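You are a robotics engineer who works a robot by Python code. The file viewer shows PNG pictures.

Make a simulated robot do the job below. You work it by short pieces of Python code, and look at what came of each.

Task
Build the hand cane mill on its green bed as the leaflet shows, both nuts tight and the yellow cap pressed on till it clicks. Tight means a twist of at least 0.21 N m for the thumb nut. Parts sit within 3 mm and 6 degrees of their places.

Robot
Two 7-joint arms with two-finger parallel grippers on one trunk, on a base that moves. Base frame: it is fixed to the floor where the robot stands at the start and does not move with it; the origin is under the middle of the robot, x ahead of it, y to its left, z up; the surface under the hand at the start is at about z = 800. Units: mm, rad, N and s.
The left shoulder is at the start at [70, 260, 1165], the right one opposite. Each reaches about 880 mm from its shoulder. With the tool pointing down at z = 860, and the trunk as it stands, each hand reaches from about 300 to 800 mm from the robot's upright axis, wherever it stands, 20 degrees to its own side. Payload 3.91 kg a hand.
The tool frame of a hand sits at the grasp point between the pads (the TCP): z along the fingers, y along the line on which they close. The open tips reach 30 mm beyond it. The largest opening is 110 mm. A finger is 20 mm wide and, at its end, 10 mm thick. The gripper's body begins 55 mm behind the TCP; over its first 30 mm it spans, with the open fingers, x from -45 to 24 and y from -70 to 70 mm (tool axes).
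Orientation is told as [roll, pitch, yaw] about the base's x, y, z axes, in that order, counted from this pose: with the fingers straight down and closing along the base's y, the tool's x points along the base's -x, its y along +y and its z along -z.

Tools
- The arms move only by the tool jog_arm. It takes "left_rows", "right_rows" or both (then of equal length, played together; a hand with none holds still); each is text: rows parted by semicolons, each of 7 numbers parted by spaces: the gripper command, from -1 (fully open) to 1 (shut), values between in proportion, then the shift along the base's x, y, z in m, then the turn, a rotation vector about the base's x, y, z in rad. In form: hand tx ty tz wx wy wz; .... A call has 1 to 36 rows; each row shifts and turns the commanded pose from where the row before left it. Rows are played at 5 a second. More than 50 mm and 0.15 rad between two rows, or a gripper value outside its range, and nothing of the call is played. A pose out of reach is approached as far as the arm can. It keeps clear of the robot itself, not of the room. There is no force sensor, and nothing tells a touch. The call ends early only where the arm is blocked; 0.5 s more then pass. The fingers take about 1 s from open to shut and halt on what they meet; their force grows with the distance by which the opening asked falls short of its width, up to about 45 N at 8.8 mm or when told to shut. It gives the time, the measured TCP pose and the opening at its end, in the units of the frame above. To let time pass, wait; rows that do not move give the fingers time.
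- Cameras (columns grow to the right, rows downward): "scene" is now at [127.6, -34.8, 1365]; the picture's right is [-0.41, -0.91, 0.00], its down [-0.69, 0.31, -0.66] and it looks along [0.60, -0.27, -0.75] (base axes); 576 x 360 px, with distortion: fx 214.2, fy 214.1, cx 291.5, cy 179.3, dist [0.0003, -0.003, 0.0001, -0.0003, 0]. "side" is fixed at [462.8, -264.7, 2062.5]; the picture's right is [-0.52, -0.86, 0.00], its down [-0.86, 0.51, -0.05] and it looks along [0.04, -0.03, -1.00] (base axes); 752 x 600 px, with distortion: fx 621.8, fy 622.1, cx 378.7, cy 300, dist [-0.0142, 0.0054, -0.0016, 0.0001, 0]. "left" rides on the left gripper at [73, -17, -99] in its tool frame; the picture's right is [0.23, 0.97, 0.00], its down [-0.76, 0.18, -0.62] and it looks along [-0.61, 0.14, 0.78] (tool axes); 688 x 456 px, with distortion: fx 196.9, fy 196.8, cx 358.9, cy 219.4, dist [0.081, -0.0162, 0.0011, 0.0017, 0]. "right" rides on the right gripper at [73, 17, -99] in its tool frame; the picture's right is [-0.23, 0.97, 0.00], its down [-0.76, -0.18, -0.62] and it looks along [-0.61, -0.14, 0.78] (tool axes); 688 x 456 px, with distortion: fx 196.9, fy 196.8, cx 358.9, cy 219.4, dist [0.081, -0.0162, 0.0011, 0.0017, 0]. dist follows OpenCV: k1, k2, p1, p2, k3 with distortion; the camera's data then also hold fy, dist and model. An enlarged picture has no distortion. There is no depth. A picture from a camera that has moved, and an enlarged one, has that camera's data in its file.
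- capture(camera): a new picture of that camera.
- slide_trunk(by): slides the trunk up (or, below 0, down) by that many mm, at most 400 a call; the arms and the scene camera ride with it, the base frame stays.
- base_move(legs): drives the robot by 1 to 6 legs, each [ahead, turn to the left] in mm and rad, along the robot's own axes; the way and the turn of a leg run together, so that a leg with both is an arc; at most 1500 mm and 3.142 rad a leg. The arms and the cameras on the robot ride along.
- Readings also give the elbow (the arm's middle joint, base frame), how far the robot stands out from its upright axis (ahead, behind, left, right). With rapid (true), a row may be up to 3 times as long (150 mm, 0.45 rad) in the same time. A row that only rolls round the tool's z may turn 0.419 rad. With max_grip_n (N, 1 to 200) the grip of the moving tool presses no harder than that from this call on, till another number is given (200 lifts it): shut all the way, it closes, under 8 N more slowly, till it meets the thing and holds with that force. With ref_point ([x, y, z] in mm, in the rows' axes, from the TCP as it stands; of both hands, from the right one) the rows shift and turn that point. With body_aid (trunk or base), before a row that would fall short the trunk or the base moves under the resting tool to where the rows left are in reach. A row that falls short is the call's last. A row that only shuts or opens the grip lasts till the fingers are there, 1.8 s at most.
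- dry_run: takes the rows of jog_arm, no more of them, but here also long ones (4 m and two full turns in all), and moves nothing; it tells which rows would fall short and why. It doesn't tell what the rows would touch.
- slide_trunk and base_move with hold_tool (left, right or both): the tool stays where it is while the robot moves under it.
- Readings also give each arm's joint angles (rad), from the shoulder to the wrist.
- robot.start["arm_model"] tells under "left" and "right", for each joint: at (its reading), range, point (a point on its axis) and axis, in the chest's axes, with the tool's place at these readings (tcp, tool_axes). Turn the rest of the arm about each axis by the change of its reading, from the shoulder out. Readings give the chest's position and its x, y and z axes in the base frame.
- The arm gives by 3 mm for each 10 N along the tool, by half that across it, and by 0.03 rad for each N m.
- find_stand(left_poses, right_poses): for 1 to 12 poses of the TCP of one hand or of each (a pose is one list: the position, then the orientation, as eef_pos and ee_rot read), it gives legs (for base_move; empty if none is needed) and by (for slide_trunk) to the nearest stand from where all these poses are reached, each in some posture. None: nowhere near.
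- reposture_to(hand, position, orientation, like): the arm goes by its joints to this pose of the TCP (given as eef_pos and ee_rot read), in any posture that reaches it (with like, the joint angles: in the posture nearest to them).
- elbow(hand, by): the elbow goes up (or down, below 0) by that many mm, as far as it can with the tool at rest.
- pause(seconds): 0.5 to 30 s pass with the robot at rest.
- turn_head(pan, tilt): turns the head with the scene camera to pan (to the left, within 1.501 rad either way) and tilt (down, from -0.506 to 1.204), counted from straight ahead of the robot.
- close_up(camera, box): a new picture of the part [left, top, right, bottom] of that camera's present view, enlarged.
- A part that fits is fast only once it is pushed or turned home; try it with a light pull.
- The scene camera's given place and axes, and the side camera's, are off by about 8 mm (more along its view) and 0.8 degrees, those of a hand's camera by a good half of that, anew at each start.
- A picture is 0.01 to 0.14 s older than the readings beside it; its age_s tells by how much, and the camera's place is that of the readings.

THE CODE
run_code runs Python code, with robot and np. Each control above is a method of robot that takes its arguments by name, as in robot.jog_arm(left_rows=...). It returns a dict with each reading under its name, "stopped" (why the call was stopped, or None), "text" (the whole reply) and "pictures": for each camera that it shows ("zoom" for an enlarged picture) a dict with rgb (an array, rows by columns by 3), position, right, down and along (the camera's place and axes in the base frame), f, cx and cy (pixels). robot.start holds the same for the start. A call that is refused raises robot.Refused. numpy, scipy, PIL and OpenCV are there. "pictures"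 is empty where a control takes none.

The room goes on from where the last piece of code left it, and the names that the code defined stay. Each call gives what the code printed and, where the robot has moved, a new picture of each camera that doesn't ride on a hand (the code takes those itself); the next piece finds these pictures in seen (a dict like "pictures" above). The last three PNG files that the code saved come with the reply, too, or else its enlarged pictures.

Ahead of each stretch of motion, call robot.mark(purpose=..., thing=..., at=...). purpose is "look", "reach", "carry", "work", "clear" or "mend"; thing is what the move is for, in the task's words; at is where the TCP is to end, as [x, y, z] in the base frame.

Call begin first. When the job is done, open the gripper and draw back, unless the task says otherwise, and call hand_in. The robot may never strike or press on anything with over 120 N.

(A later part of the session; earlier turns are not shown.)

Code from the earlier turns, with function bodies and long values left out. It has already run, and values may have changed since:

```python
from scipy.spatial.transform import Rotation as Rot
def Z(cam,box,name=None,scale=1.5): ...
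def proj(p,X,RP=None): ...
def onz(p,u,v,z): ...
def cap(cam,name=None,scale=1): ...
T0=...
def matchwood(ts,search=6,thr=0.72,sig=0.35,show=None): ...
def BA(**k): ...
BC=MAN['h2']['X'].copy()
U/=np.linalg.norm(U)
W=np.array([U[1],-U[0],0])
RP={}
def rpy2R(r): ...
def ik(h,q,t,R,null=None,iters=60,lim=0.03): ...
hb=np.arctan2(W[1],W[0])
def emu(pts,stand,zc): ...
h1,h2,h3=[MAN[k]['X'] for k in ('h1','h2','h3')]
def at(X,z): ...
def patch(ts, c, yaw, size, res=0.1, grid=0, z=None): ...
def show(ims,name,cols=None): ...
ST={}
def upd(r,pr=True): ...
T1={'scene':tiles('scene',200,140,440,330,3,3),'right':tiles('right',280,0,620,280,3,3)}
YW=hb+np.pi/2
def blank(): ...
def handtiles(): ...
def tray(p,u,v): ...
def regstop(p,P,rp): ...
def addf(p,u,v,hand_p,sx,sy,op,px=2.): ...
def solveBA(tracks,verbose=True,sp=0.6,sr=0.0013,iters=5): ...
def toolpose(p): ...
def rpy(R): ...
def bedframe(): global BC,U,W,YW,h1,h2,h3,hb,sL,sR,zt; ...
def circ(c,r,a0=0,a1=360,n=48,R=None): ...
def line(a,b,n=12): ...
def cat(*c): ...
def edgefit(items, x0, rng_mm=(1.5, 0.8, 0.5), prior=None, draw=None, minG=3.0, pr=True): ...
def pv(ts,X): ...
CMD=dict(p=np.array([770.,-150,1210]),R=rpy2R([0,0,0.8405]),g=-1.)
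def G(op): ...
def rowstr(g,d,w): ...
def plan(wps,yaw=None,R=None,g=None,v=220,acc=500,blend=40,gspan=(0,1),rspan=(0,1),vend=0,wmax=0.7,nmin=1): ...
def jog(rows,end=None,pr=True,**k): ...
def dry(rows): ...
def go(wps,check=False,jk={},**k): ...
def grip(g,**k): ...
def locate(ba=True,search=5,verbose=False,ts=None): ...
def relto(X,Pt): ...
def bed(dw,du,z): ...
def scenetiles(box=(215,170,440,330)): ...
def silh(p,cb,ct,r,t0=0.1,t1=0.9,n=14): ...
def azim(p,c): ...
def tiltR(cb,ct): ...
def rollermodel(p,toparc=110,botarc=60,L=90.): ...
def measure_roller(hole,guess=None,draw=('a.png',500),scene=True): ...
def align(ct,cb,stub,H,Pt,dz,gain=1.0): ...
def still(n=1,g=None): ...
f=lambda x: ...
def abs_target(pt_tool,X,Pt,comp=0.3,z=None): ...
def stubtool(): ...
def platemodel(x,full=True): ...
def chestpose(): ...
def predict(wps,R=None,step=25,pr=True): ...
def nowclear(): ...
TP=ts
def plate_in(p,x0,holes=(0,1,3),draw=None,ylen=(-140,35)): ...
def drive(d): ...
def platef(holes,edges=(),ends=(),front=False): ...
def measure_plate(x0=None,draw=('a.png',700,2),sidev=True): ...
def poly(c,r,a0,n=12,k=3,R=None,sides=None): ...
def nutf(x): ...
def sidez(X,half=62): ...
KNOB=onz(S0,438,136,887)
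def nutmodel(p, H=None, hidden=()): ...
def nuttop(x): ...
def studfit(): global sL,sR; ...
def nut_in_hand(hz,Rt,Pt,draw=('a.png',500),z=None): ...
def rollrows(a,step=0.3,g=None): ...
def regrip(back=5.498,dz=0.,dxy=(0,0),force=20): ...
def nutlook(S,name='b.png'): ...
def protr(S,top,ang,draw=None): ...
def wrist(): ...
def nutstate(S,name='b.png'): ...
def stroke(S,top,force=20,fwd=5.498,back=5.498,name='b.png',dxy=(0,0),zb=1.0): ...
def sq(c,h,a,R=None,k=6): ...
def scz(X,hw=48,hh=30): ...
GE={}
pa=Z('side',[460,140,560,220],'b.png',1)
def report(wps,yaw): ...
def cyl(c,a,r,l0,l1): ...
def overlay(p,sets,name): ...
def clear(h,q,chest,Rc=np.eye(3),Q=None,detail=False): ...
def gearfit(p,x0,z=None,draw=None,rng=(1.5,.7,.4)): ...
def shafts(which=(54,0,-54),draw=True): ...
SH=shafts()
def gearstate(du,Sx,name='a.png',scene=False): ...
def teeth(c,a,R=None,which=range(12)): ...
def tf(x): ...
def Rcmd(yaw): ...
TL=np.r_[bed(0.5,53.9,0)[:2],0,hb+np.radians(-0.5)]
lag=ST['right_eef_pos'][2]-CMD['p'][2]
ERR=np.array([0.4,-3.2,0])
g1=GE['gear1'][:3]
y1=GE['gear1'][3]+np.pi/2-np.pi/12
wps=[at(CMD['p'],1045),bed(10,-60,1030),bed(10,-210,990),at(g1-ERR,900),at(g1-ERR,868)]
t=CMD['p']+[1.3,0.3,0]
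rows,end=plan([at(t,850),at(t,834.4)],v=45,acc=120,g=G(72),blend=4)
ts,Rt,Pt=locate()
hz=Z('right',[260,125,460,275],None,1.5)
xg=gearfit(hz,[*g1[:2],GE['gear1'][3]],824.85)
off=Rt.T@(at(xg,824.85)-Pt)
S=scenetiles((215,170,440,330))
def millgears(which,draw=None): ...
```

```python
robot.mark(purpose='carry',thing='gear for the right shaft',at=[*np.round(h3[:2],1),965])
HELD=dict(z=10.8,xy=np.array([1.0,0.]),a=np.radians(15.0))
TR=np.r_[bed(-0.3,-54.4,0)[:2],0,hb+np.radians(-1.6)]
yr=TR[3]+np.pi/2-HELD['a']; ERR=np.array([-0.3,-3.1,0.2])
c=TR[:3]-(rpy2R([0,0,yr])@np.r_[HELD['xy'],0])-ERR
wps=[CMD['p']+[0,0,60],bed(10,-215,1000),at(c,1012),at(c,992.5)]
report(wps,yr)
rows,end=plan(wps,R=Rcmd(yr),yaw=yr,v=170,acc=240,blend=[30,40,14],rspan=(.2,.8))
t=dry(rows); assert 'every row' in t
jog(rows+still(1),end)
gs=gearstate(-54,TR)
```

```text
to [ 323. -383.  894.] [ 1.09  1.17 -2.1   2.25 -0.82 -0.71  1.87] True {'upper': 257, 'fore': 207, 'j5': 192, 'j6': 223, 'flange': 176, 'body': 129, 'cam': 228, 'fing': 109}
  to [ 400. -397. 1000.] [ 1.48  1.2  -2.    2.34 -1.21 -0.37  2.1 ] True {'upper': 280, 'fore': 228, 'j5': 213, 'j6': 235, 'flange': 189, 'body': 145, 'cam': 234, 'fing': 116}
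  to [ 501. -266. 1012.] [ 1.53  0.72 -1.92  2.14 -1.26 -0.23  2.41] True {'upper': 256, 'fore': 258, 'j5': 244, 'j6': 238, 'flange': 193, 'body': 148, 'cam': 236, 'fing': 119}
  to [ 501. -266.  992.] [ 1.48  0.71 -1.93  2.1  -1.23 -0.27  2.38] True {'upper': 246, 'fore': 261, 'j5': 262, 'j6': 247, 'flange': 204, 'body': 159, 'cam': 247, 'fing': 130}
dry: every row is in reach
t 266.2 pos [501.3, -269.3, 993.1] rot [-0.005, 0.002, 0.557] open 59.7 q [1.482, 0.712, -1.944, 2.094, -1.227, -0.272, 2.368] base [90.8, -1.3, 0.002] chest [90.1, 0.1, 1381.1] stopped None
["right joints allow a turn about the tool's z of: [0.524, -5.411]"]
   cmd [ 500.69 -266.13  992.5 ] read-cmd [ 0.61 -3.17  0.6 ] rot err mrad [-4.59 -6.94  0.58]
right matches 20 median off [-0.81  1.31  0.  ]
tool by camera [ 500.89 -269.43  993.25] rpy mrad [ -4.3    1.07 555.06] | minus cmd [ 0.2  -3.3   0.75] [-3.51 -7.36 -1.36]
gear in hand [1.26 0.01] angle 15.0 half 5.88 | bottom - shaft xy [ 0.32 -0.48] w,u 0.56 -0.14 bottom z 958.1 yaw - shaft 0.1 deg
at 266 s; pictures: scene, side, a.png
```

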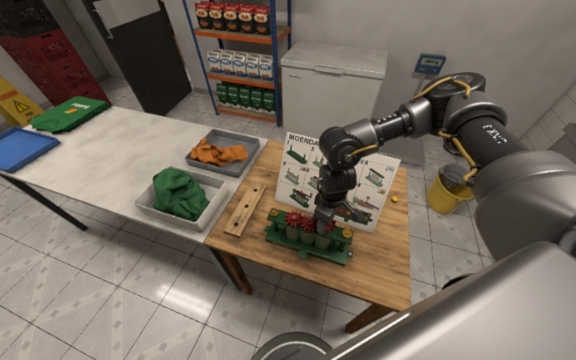

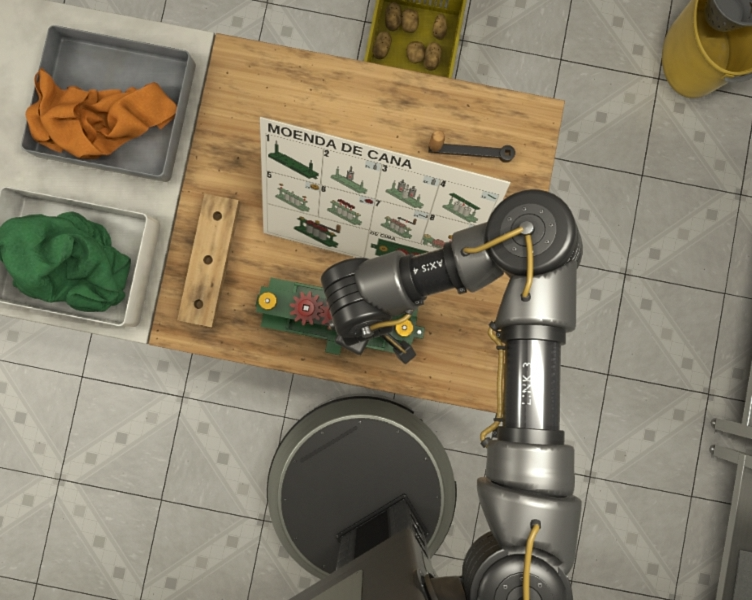

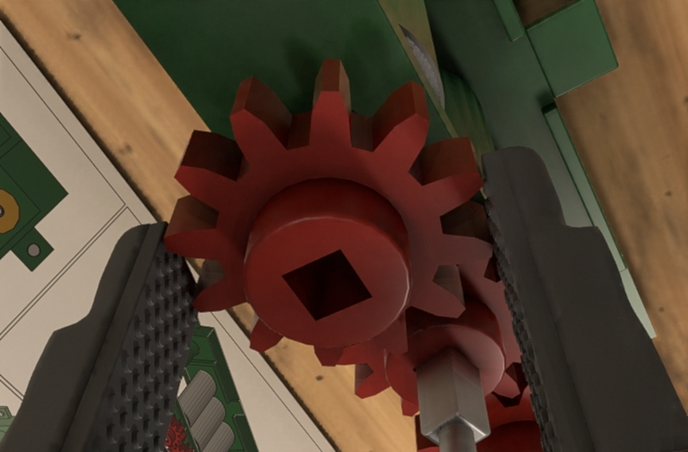

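```python
t=CMD['p']+[-0.3,0.35,-2]
rows,end=plan([t,t+[0,0,-17]],R=Rot.from_rotvec([0.002,0,0]).as_matrix()@CMD['R'],v=11,acc=60,blend=1.5,rspan=(0,.3)); jog(rows,end)
lag=ST['right_eef_pos'][2]-CMD['p'][2]; print('lag',lag)
gs=gearstate(-54,TR,'b.png')
if lag<2.2 and gs[2][2]<941:
    rows,end=plan([at(CMD['p'],962.5)],v=14,acc=60); jog(rows+still(1),end)
    gs=gearstate(-54,TR)
```

```text
t 268.5 pos [500.1, -268.9, 974.5] rot [-0.005, 0.002, 0.557] open 59.7 q [1.436, 0.703, -1.951, 2.054, -1.201, -0.305, 2.334] base [90.8, -1.3, 0.002] chest [90.0, -0.2, 1381.1] stopped None
["right joints allow a turn about the tool's z of: [0.698, -5.411]"]
   cmd [ 500.39 -265.78  973.5 ] read-cmd [-0.29 -3.12  1.  ] rot err mrad [-6.59 -6.94  0.58]
lag 1.0
right matches 20 median off [-1.26 -0.77  0.  ]
tool by camera [ 500.55 -269.06  974.41] rpy mrad [ -3.93   2.21 554.77] | minus cmd [ 0.16 -3.29  0.91] [-5.8  -6.19 -1.65]
gear in hand [1.26 0.01] angle 15.2 half 5.87 | bottom - shaft xy [-0.06 -0.12] w,u 0.04 -0.13 bottom z 939.2 yaw - shaft 0.2 deg
t 270.0 pos [501.7, -269.0, 964.8] rot [-0.003, 0.002, 0.557] open 59.7 q [1.415, 0.7, -1.953, 2.026, -1.183, -0.314, 2.307] base [90.7, -1.3, 0.002] chest [87.7, 0.8, 1380.8] stopped None
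["right joints allow a turn about the tool's z of: [0.698, -5.411]"]
   cmd [ 500.39 -265.78  962.5 ] read-cmd [ 1.31 -3.22  2.3 ] rot err mrad [-4.89 -5.89  0.57]
right matches 17 median off [-0.45 -2.21  0.  ]
tool by camera [ 500.84 -268.99  964.85] rpy mrad [ -2.62   1.82 556.36] | minus cmd [ 0.45 -3.21  2.35] [-4.48 -5.84 -0.08]
gear in hand [ 0.95 -0.28] angle 16.0 half 5.56 | bottom - shaft xy [ 0.64 -0.08] w,u 0.53 0.36 bottom z 929.6 yaw - shaft 1.2 deg
at 270 s; pictures: scene, side, b.png, a.png
```

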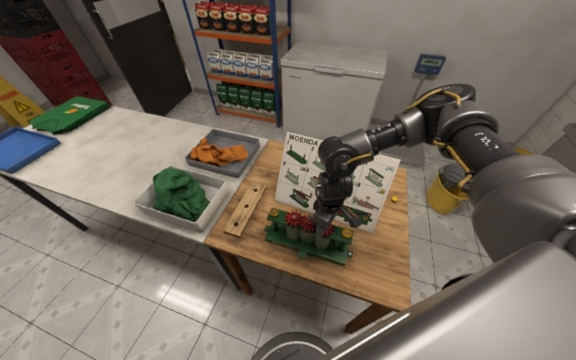

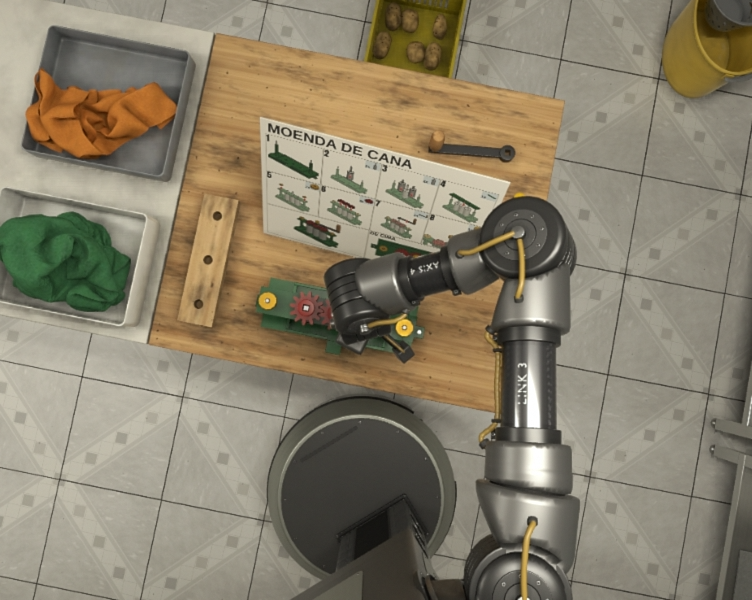

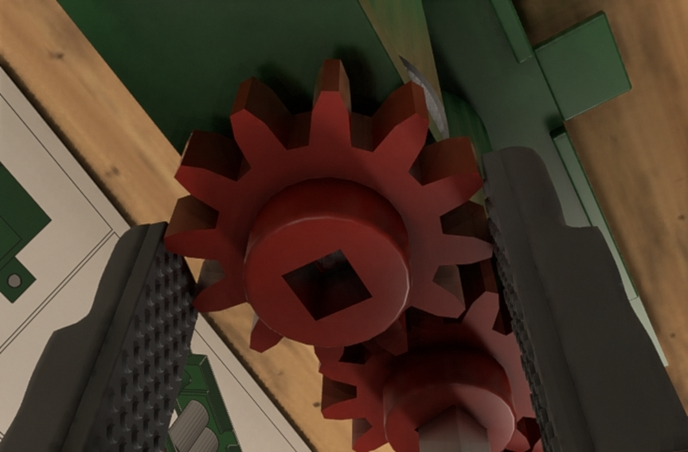

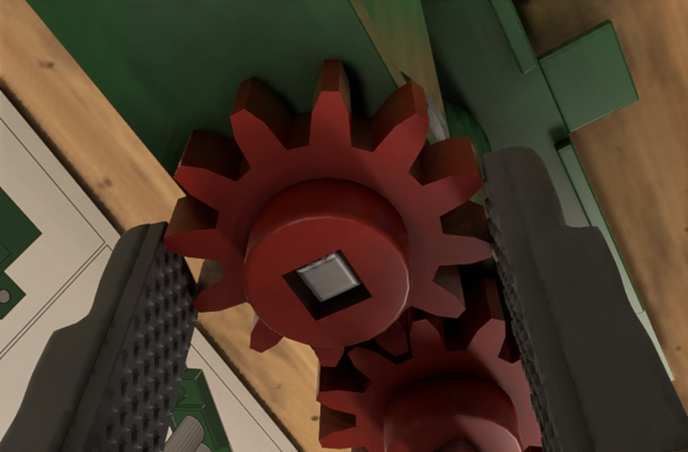

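```python
X=RP['hub']; sC=Z('side',[415,110,540,210],None,1.5); vs=[sC,pv(T0['right'],X),pv(T1['right'],X)]
ak=np.arctan2(*(KNOB-X)[[1,0]]); print(X,KNOB,np.degrees(ak-YW),np.linalg.norm((KNOB-X)[:2]))
show([patch(p,at(X,z),ak,44,.12,5) for z in (818,822) for p in vs],'a.png',3)
mid=(X+KNOB)/2
cr2=pv(TP,X+(KNOB-X)*.65)
show([patch(p,at(mid,z),ak-np.pi/2,(200,50),.16,10) for z in (812,) for p in (sC,pv(T0['right'],X),pv(T1['right'],X),cr2)],'b.png',1)
X=RP['cap']; show([patch(p,at(X,z),hb,44,.12,5) for z in (820,) for p in (sidez(X),pv(T0['right'],X),pv(T1['right'],X),pv(T0['scene'],X))],'c.png',4)
```

```text
[ 647.98 -691.55  816.29] [ 733.6  -569.56  887.  ] 6.624726644028787 149.03219813910042
at 270 s; pictures: a.png, b.png, c.png
```

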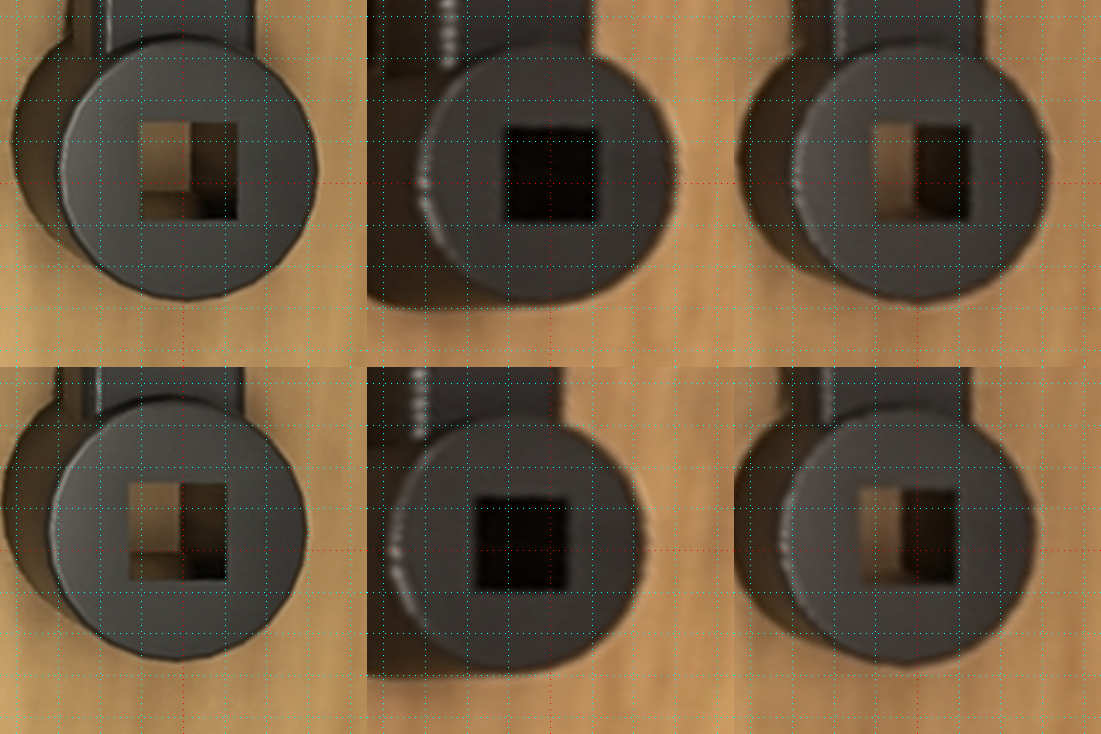

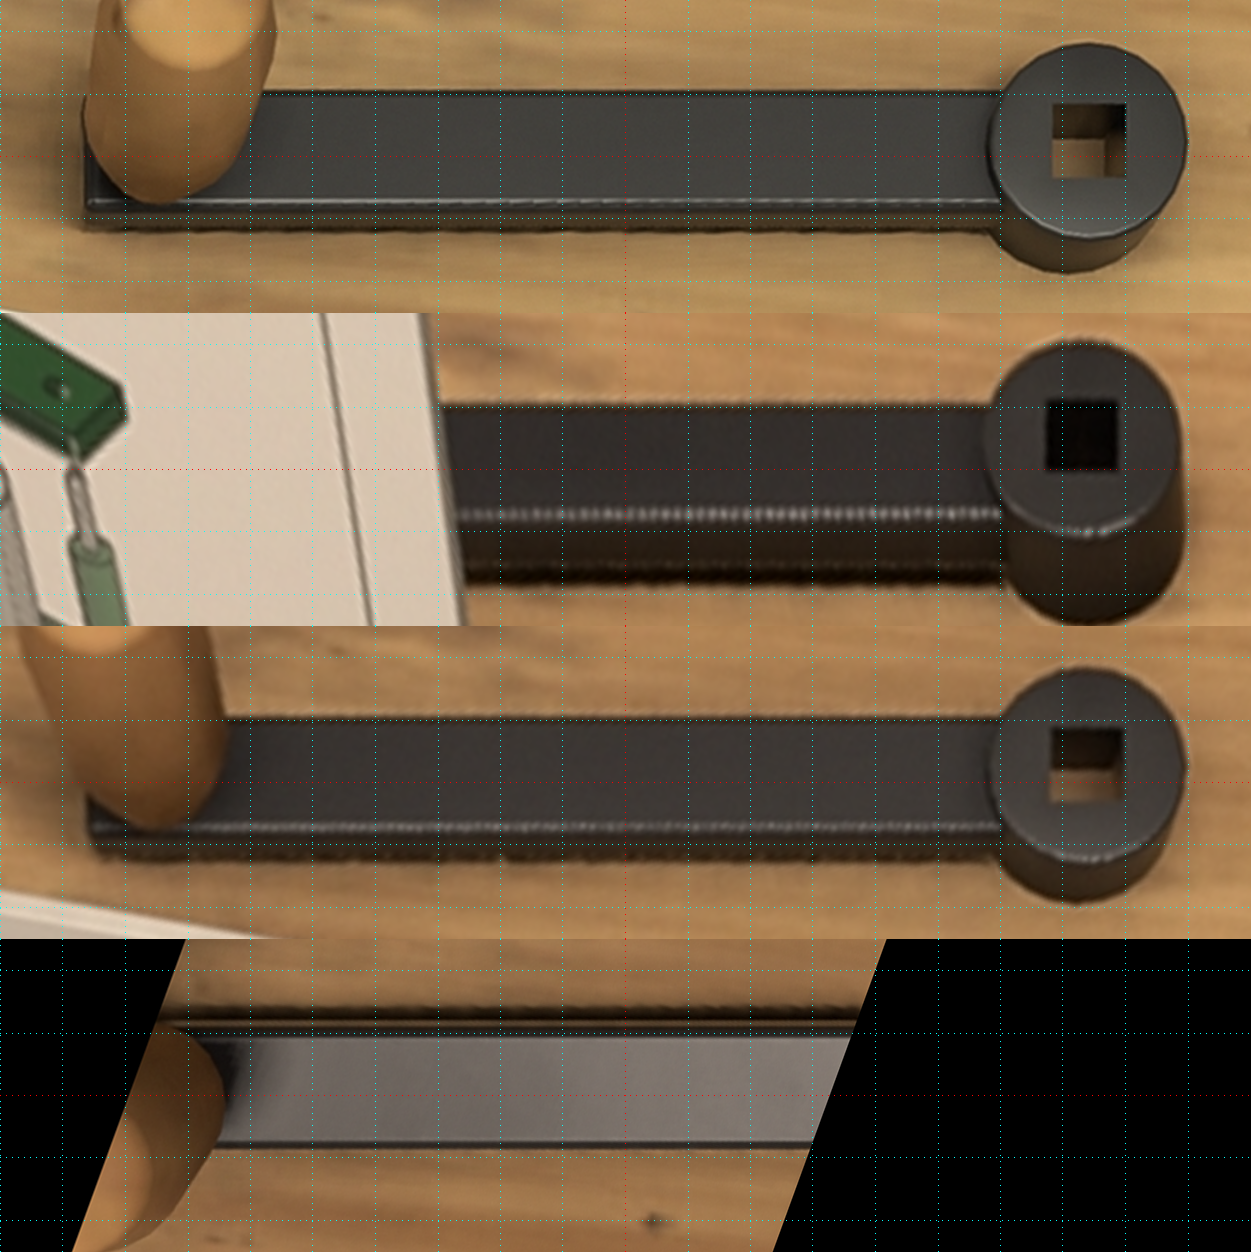

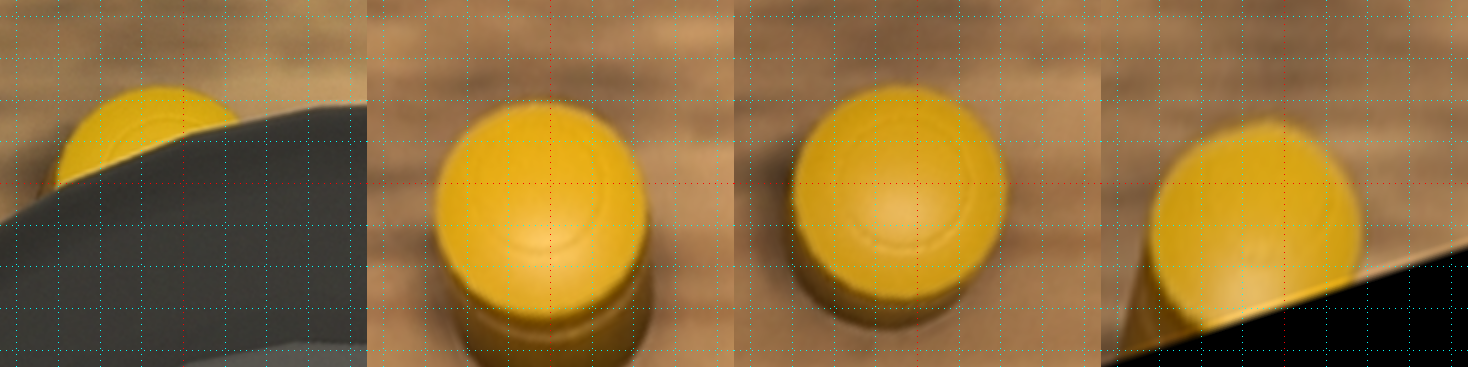

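```python
X=RP['hub']; vs=[sC,pv(T0['right'],X),pv(T1['right'],X)]
HUB=edgefit([(p,lambda x:sq(x[:3],x[4],x[3])) for p in vs],[648.9,-690.9,817.7,ak,5.8],rng_mm=(1.2,.6,.4))
def armf(l0,l1,sides):
    def f(x):
        a=np.array([np.cos(x[0]),np.sin(x[0]),0]); b=np.array([-a[1],a[0],0]); c=np.r_[HUB[:2],0]
        return cat(*[line(c+a*l0+s*b*x[1]+[0,0,x[2]+x[3]*l0],c+a*l1+s*b*x[1]+[0,0,x[2]+x[3]*l1],14) for s in sides])
    return f
AR=edgefit([(sC,armf(22,125,(-1,))),(vs[1],armf(22,95,(-1,))),(vs[2],armf(22,125,(-1,))),(cr2,armf(50,125,(1,)))],[ak,9,812,0],rng_mm=(1.2,.6,.4),draw=('a.png',400,2))
print('slope mrad',AR[3]*1e3)
X=RP['cap']; vc=[pv(T0['side'],X),pv(T0['right'],X),pv(T1['right'],X),pv(T0['scene'],X),pa]
def capf(p):
    def f(x): a=azim(p,np.array(x[:3])); return circ(x[:3],x[3],a+80,a+280,24)
    return f
CAP=edgefit([(p,capf(p)) for p in vc],[X[0]+1,X[1]+1,816.5,12.7],rng_mm=(2,1,.5),draw=('b.png',260,5))
ua=np.array([np.cos(AR[0]),np.sin(AR[0]),0]); GP=np.r_[HUB[:2],0]+55*ua; print('grip point',GP)
for d in (200,230,260):
    ch=np.array([d,0,1379.]); q=np.array([1.97,1.15,-2.16,1.35,-1.4,.2,.8]); lo={}
    for z in np.linspace(1125,833,12):
        q,ok=ik('right',q,at(GP,z)-ch,rpy2R([0,0,AR[0]]))
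        for k,v in clear('right',q,ch,detail=True).items(): lo[k]=min(lo.get(k,1e9),int(v))
    print(d,q,ok,lo)
```

```text
fit [649.413, -691.134, 817.04, 0.963, 5.799] n 72 med 0.03 inl 1.00
fit [0.958, 9.683, 811.925, -0.002] n 56 med 0.01 inl 1.00
slope mrad -2.1989864061235656
fit [555.504, -663.032, 815.426, 12.721] n 118 med 0.01 inl 0.94
grip point [ 681.06 -646.15    0.  ]
200 [ 1.09  0.77 -2.2   0.52 -0.66  0.54  0.75] True {'upper': 124, 'fore': 29, 'j5': 36, 'j6': 72, 'flange': 77, 'body': 43, 'cam': 81, 'fing': 56}
230 [ 1.14  0.9  -2.2   0.78 -0.63  0.4   0.79] True {'upper': 137, 'fore': 44, 'j5': 44, 'j6': 72, 'flange': 77, 'body': 43, 'cam': 81, 'fing': 56}
260 [ 1.17  0.99 -2.24  0.95 -0.58  0.31  0.83] True {'upper': 147, 'fore': 54, 'j5': 48, 'j6': 72, 'flange': 77, 'body': 43, 'cam': 81, 'fing': 56}
at 270 s; pictures: a.png, b.png
```

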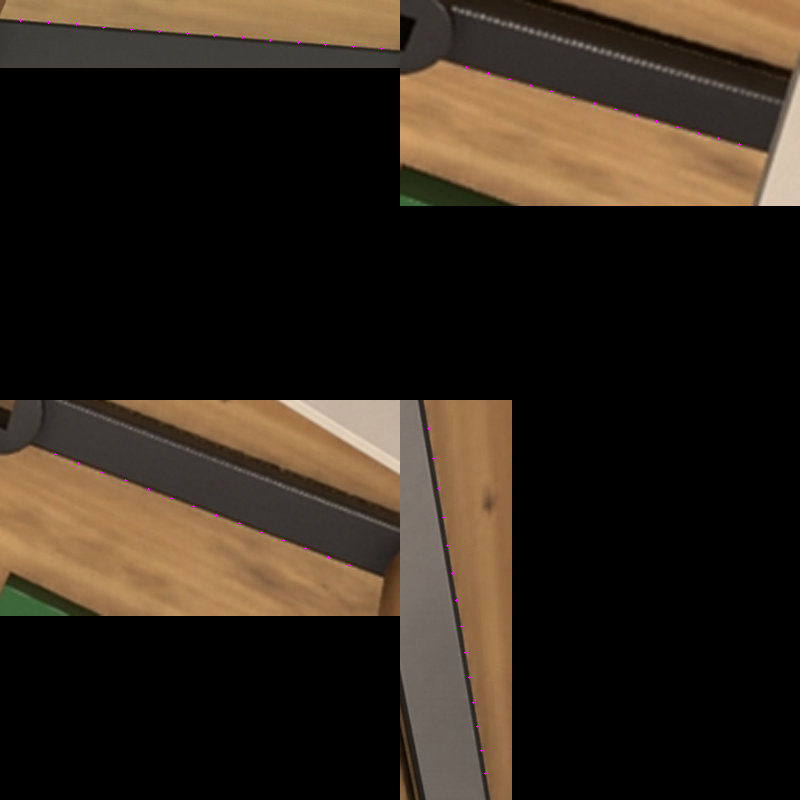

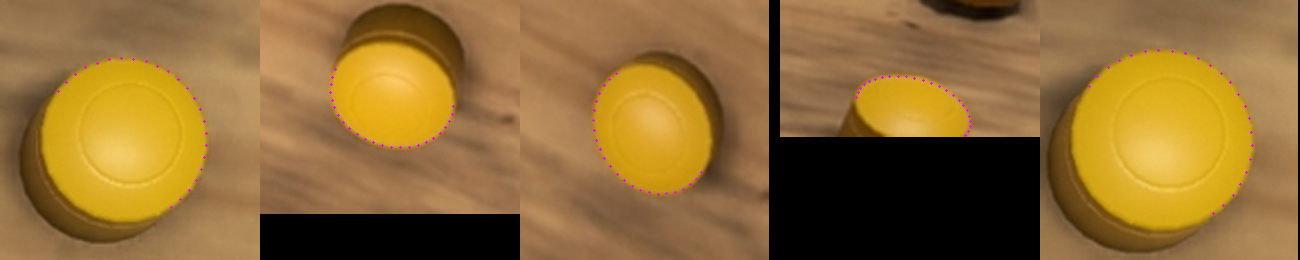

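```python
cap('scene','a.png',2); cap('side','b.png',1.5); cap('right','c.png',1.5)
```

```text
at 270 s; pictures: a.png, b.png, c.png
```

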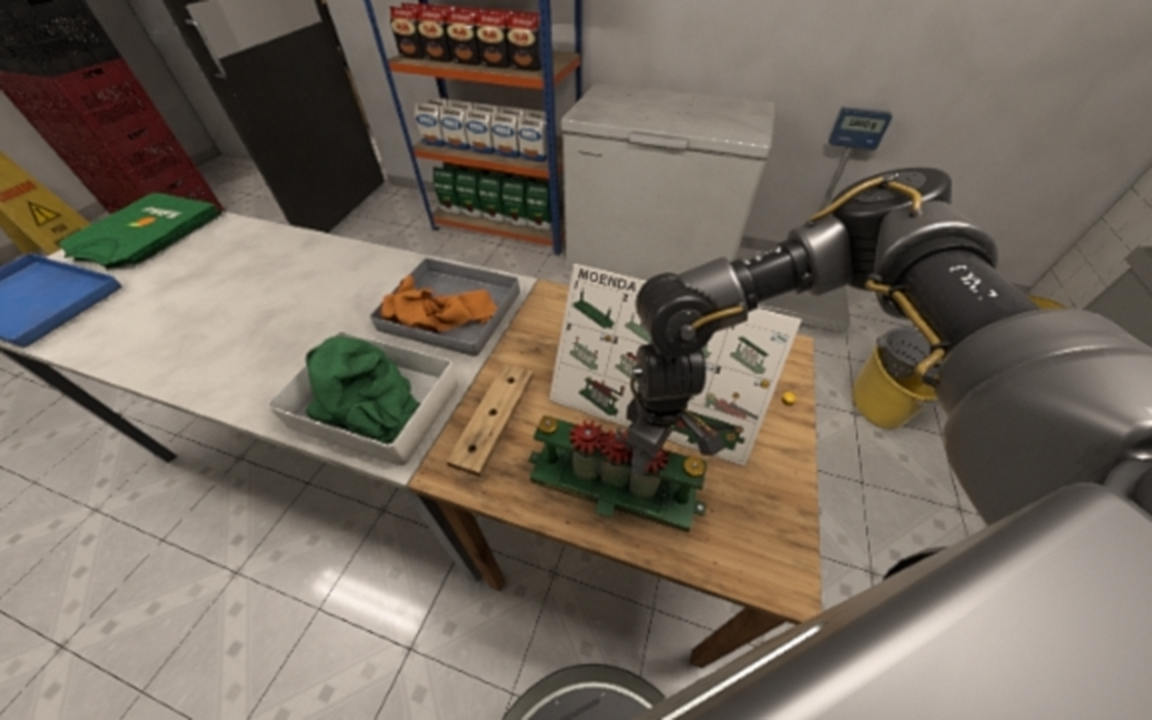

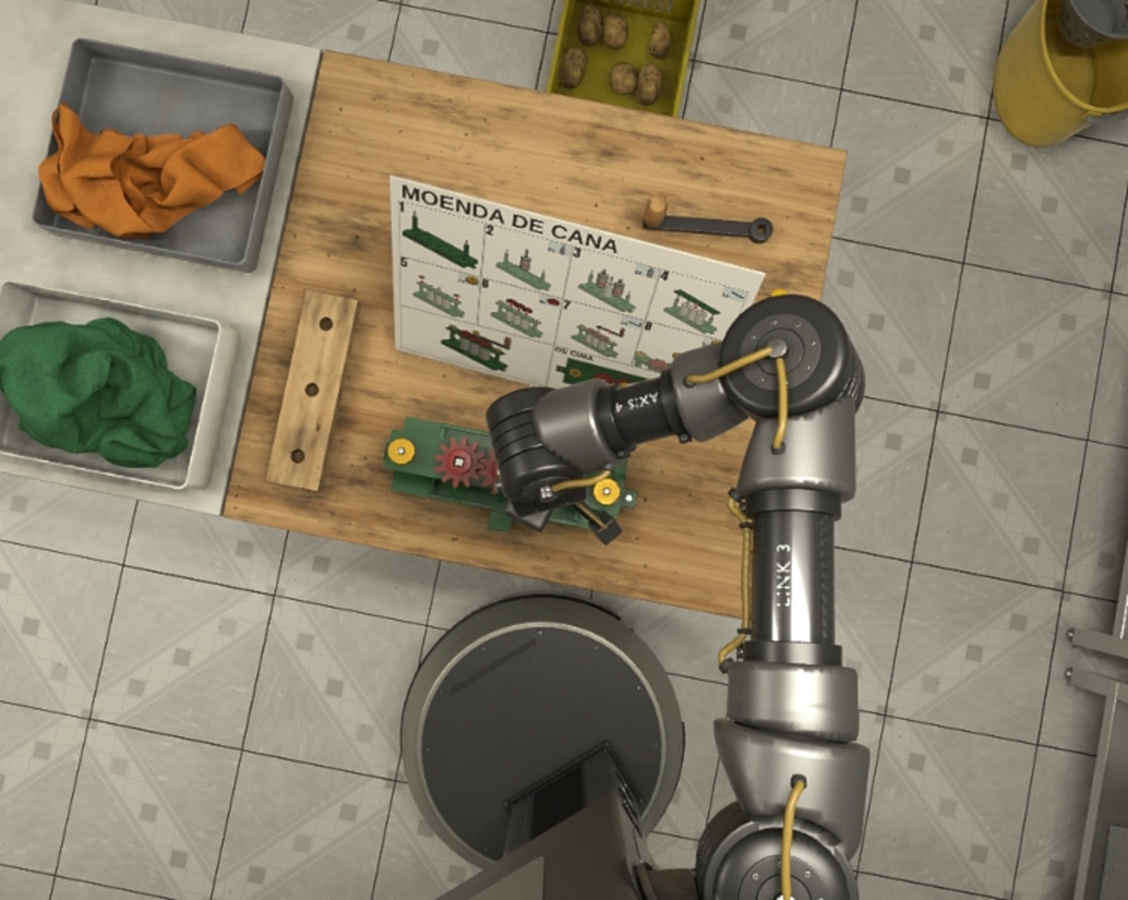

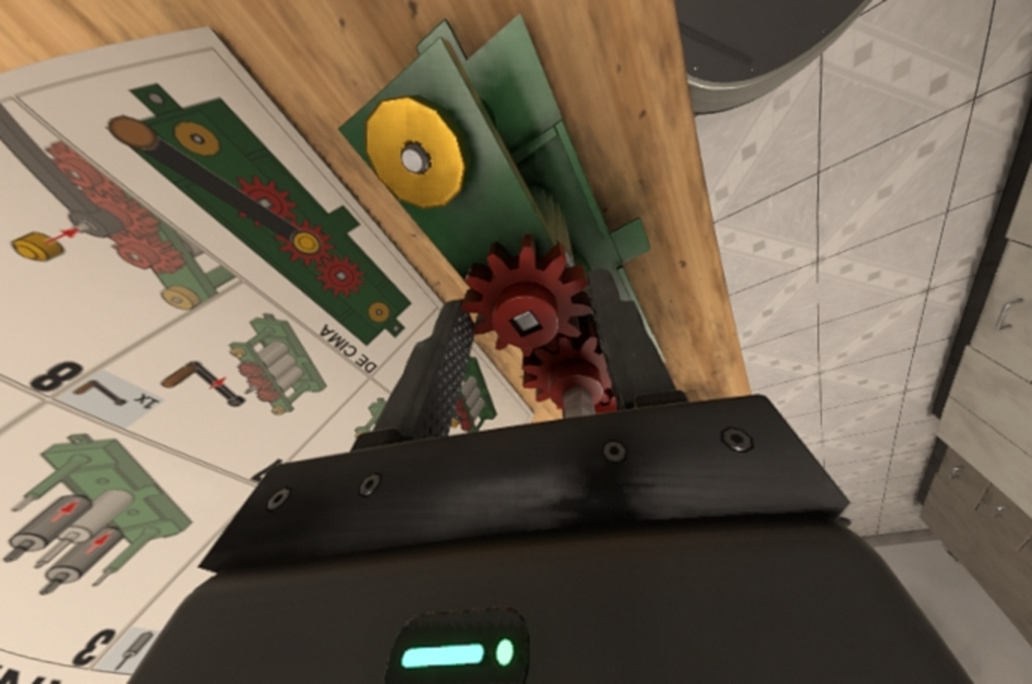

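```python
sc=cap('scene')
print('leg',onz(sc,247,292,0),'leg2',onz(sc,350,330,0),'edge',onz(sc,207,242,800),onz(sc,410,308,800))
p0=CMD['p'].copy()
wps=[at(p0,1060),np.array([GP[0]-140,GP[1]+3,1125.])]
wps=[at(p0,1100),np.array([520,-450,1125.]),np.array([GP[0]-140,GP[1]+3,1125.])]
report(wps,0.958)
rows,end=plan(wps,yaw=0.958,R=Rcmd(0.958),g=G(50),rspan=(0.2,1),gspan=(0.3,1),blend=[70,60])
print(len(rows)); dry(rows)
print(GP,HUB,AR,CAP)
```

```text
leg [691.81  88.02  -0.  ] leg2 [ 243.22 -424.77    0.  ] edge [681.97 119.64 800.  ] [ 208.05 -427.61  800.  ]
  to [ 500. -266. 1100.] [ 1.73  0.74 -1.88  2.26 -1.34 -0.03  2.12] True {'upper': 248, 'fore': 260, 'j5': 257, 'j6': 244, 'flange': 201, 'body': 161, 'cam': 220, 'fing': 127}
  to [ 520. -450. 1125.] [ 1.86  1.16 -1.93  1.99 -1.44  0.07  1.44] True {'upper': 322, 'fore': 308, 'j5': 304, 'j6': 240, 'flange': 157, 'body': 127, 'cam': 187, 'fing': 70}
  to [ 541. -643. 1125.] [ 1.93  1.23 -2.1   1.29 -1.42  0.17  0.66] True {'upper': 367, 'fore': 284, 'j5': 281, 'j6': 210, 'flange': 115, 'body': 115, 'cam': 162, 'fing': 31}
14
dry: every row is in reach
[ 681.06 -646.15    0.  ] [ 649.41 -691.13  817.04    0.96    5.8 ] [  0.96   9.68 811.92  -0.  ] [ 555.5  -663.03  815.43   12.72]
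at 270 s; pictures: scene, side
```

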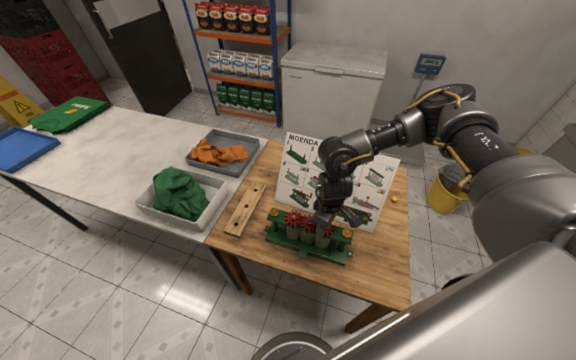

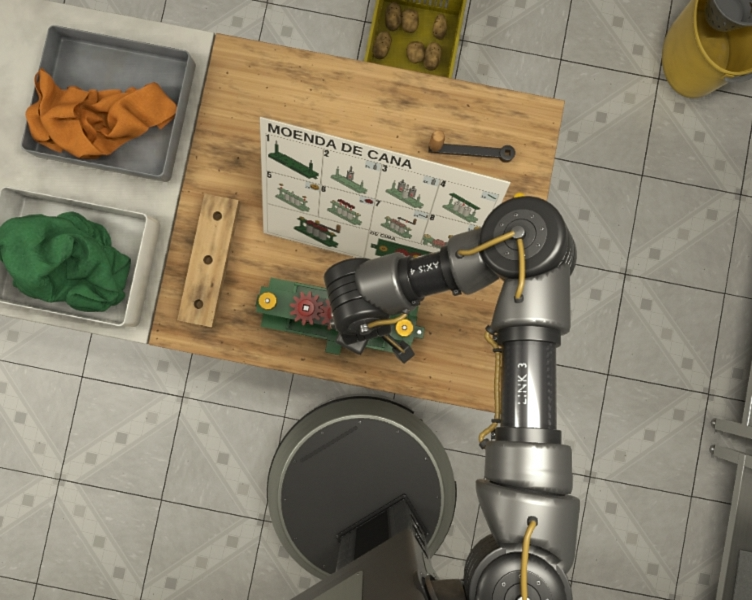

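```python
robot.mark(purpose='clear',thing='right gear',at=[500,-266,1100])
grip(G(76))
robot.mark(purpose='reach',thing='crank',at=[float(GP[0]),float(GP[1]),833.])
p0=CMD['p'].copy()
wps=[at(p0,1100),np.array([520,-450,1130.]),np.array([GP[0]-140,GP[1]+2,1130.])]
rows,end=plan(wps,yaw=0.958,R=Rcmd(0.958),g=G(50),rspan=(0.2,1),gspan=(0.3,1),blend=[70,60])
jog(rows,end); nowclear()
millgears((54,0,-54))
```

```text
t 271.0 pos [501.3, -268.8, 962.8] rot [-0.003, 0.002, 0.557] open 75.8 q [1.41, 0.7, -1.953, 2.021, -1.18, -0.318, 2.302] base [90.8, -1.3, 0.002] chest [88.2, 0.7, 1380.7] stopped None
["right joints allow a turn about the tool's z of: [0.698, -5.411]"]
   cmd [ 500.39 -265.78  962.5 ] read-cmd [ 0.91 -3.02  0.3 ] rot err mrad [-4.89 -5.89  0.57]
t 274.3 pos [541.2, -645.3, 1132.2] rot [0.0, 0.001, 0.964] open 50.1 q [1.993, 1.222, -2.168, 1.297, -1.417, 0.188, 0.66] base [90.8, -1.3, 0.002] chest [89.2, -0.3, 1380.5] stopped None
["right joints allow a turn about the tool's z of: [2.269, -3.665]"]
   cmd [ 541.06 -644.15 1130.  ] read-cmd [ 0.14 -1.15  2.2 ] rot err mrad [-0.1  -5.43  3.  ]
clear {'upper': 382, 'fore': 293, 'j5': 288, 'j6': 223, 'flange': 131, 'body': 125, 'cam': 192, 'fing': 65}
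gear 54 dw 0.44 du 53.73 phase -0.4 face z 942.1
gear 0 dw 0.51 du 0.19 phase 15.8 face z 942.2
gear -54 dw -0.45 du -54.21 phase -1.4 face z 942.3
at 274 s; pictures: scene, side, a.png
```

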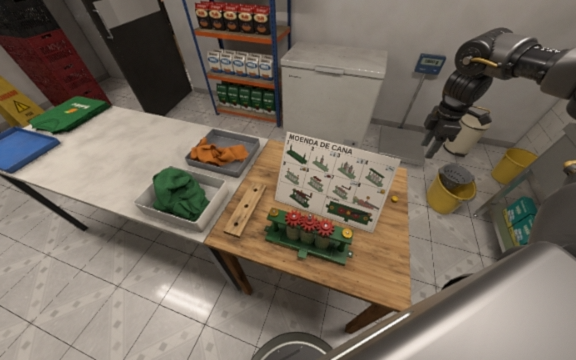

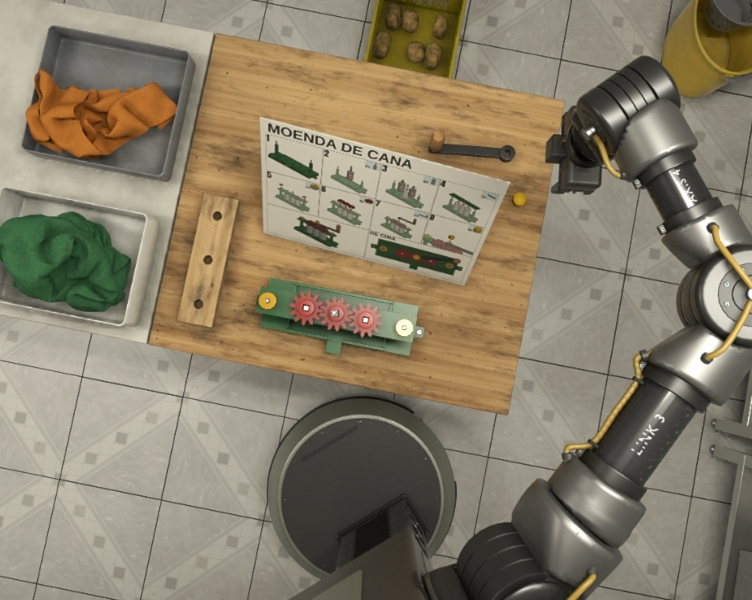

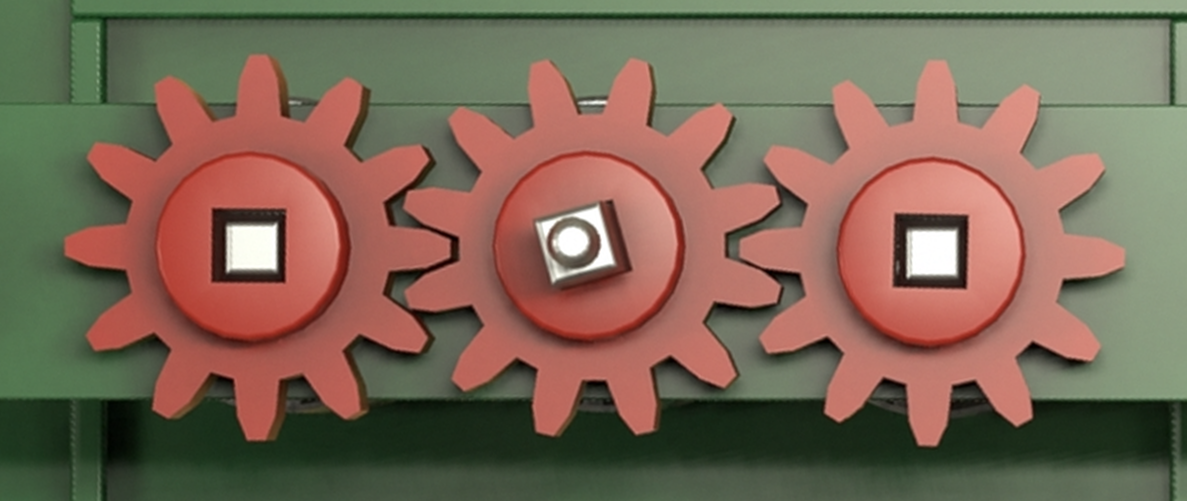

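```python
Z('side',[360,190,500,290],'b.png',1.5)
SHn=shafts((0,),draw=False); print(SHn, SH[0])
hc=cap('right','a.png',1.5)
u,v=proj(hc,CAP[:3])[0]; print(u,v)
hzcap=Z('right',[int(u-50),int(v-35),int(u+50),int(v+35)],'c.png',1.2)
```

```text
0 dw 0.34 du 0.31 z 974.0 yaw-bed 15.7 deg half 4.72
{0: array([ 536.4 , -229.32,  974.04,   -0.45,    4.72,    2.42])} [ 536.43 -229.3   973.78   -0.45    4.67    2.4 ]
343.47697787123127 115.1670699390666
at 274 s; pictures: b.png, a.png, c.png
```

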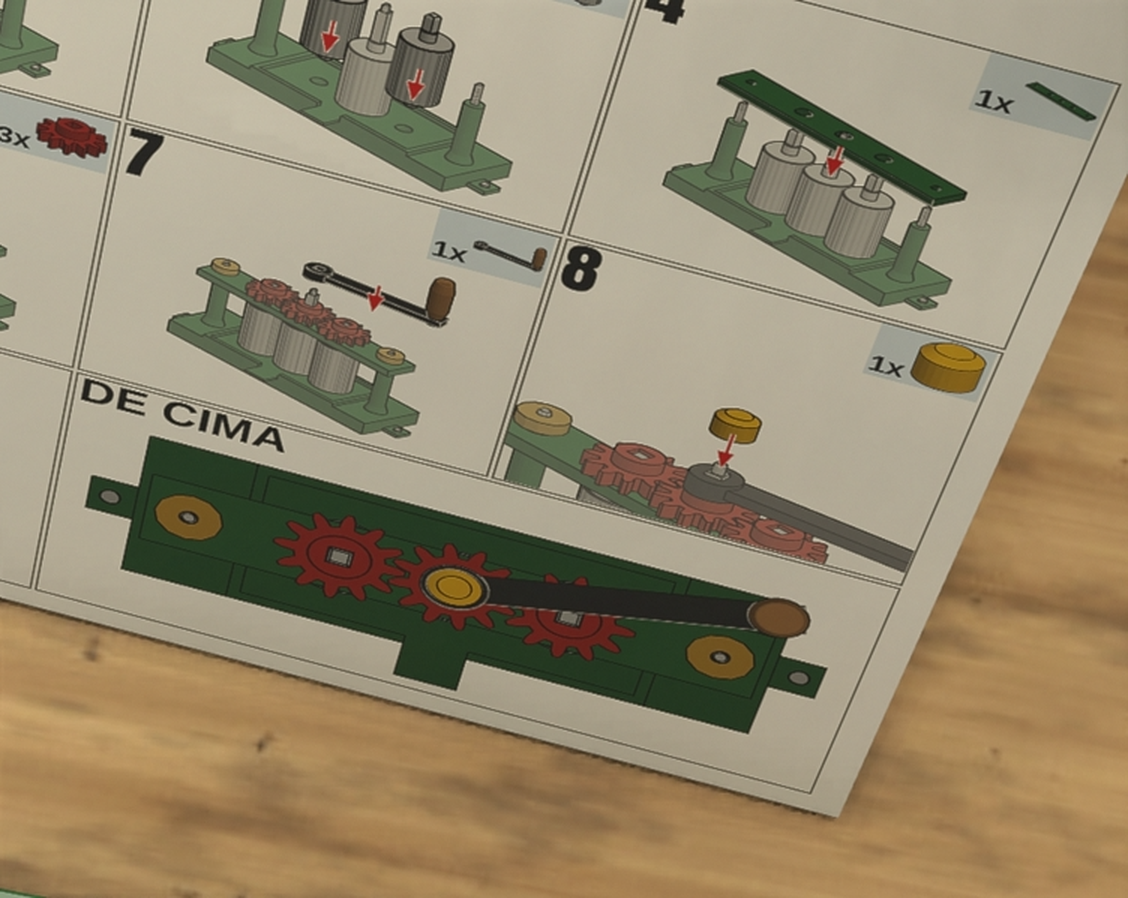

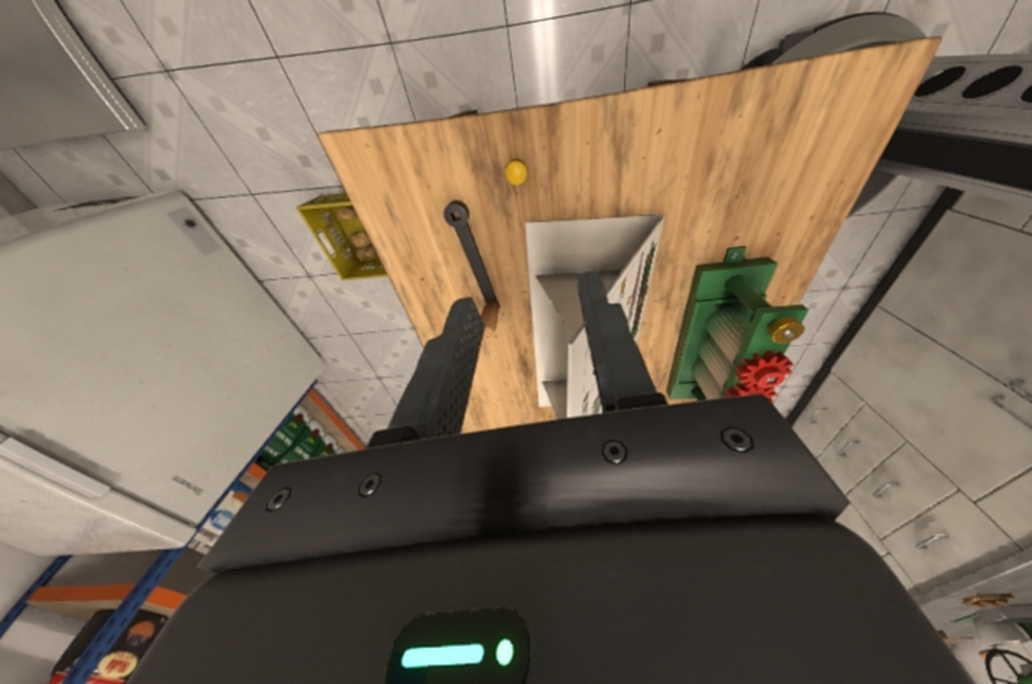

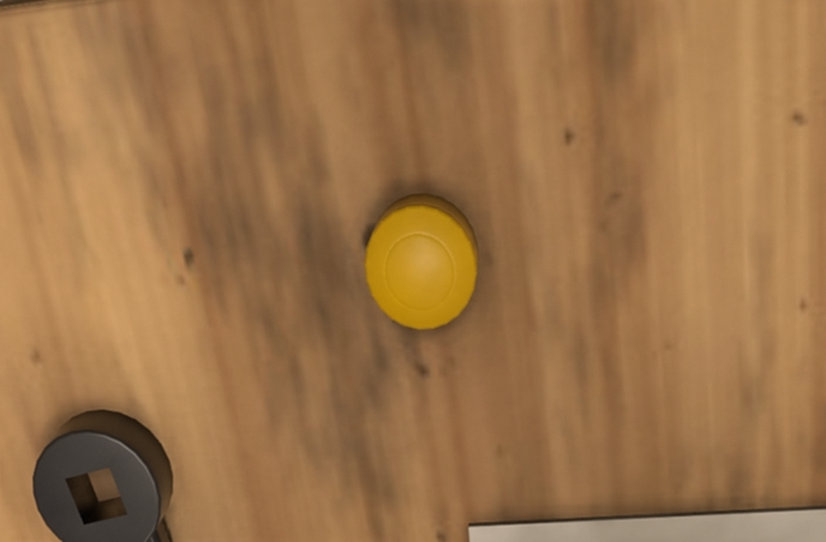

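```python
for uv in [(351,148),(442,144),(359,270)]:
    X=onz(hc,*uv,803); print(X,(X-BC)@W,(X-BC)@U)
print('GP',(at(GP,0)-BC)@W,(at(GP,0)-BC)@U)
robot.mark(purpose='reach',thing='crank',at=[float(GP[0]),float(GP[1]),833.])
drive(140); print(CMD['p']); nowclear()
report([at(GP,900),at(GP,833)],0.958)
```

```text
[ 594.66 -611.9   803.  ] 298.29274431517854 -246.6406842049628
[ 464.5  -475.63  803.  ] 110.46269875291648 -231.44379798085413
[ 892.85 -321.48  803.  ] 327.81260160842544 168.5607450070708
GP 385.5945973053517 -214.75036795139408
t 276.3 pos [676.7, -645.3, 1133.9] rot [0.0, -0.002, 0.96] open 50.1 q [1.993, 1.222, -2.168, 1.297, -1.419, 0.19, 0.66] base [225.2, -0.1, 0.005] chest [225.8, -0.4, 1379.3] stopped None
base moved [134.4   1.2   0. ] chest [136.6  -0.1  -1.2] tcp [135.5   0.    1.7]
[ 675.46 -644.15 1130.  ]
clear {'upper': 318, 'fore': 300, 'j5': 298, 'j6': 238, 'flange': 156, 'body': 128, 'cam': 178, 'fing': 65}
  to [ 681. -646.  900.] [ 1.34  1.03 -2.2   1.01 -0.78  0.29  0.76] True {'upper': 192, 'fore': 98, 'j5': 87, 'j6': 74, 'flange': 76, 'body': 41, 'cam': 79, 'fing': 52}
  to [ 681. -646.  833.] [ 1.13  0.89 -2.19  0.75 -0.64  0.41  0.78] True {'upper': 135, 'fore': 43, 'j5': 43, 'j6': 71, 'flange': 77, 'body': 66, 'cam': 88, 'fing': 113}
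at 276 s; pictures: scene, side
```

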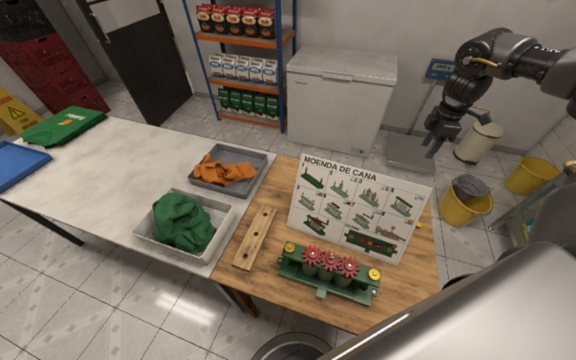

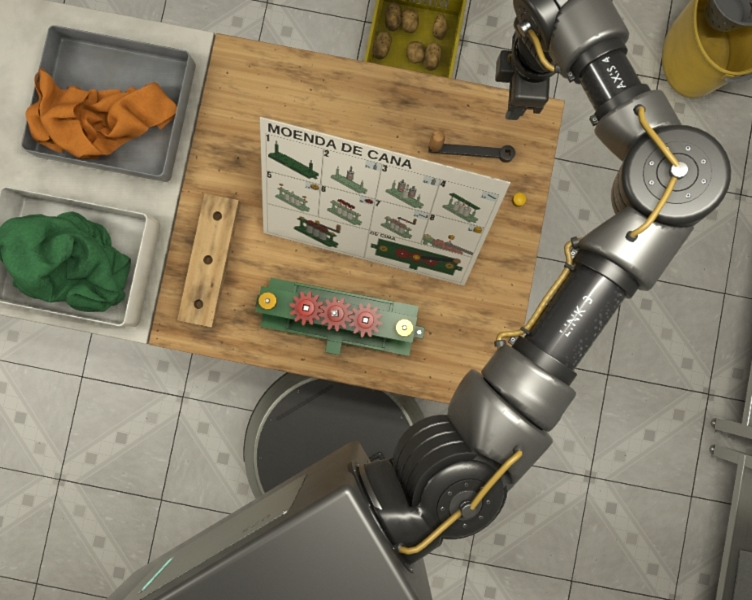

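```python
rows,end=plan([np.array([GP[0]-1,GP[1]+2,880.])],R=Rcmd(0.958),v=200)
t=dry(rows)
if 'every row' in t:
    jog(rows,end); nowclear()
    ts,Rt,Pt=locate()
    cap('right','a.png',1.5)
```

```text
dry: every row is in reach
t 278.4 pos [679.1, -644.0, 881.3] rot [0.001, 0.0, 0.96] open 50.1 q [1.251, 1.009, -2.108, 0.946, -0.787, 0.288, 0.719] base [225.0, -0.1, 0.005] chest [226.3, 0.3, 1379.5] stopped None
["right joints allow a turn about the tool's z of: [2.793, -3.84]"]
   cmd [ 680.06 -644.15  880.  ] read-cmd [-0.96  0.15  1.3 ] rot err mrad [ 1.28 -5.18 -1.  ]
clear {'upper': 174, 'fore': 83, 'j5': 74, 'j6': 69, 'flange': 75, 'body': 62, 'cam': 85, 'fing': 110}
right matches 2 median off [0.56 0.9  0.  ]
tool by camera [ 679.79 -644.63  881.12] rpy mrad [  2.36  -0.09 959.88] | minus cmd [-0.27 -0.48  1.12] [ 2.13 -4.12 -1.13]
at 278 s; pictures: scene, side, a.png
```

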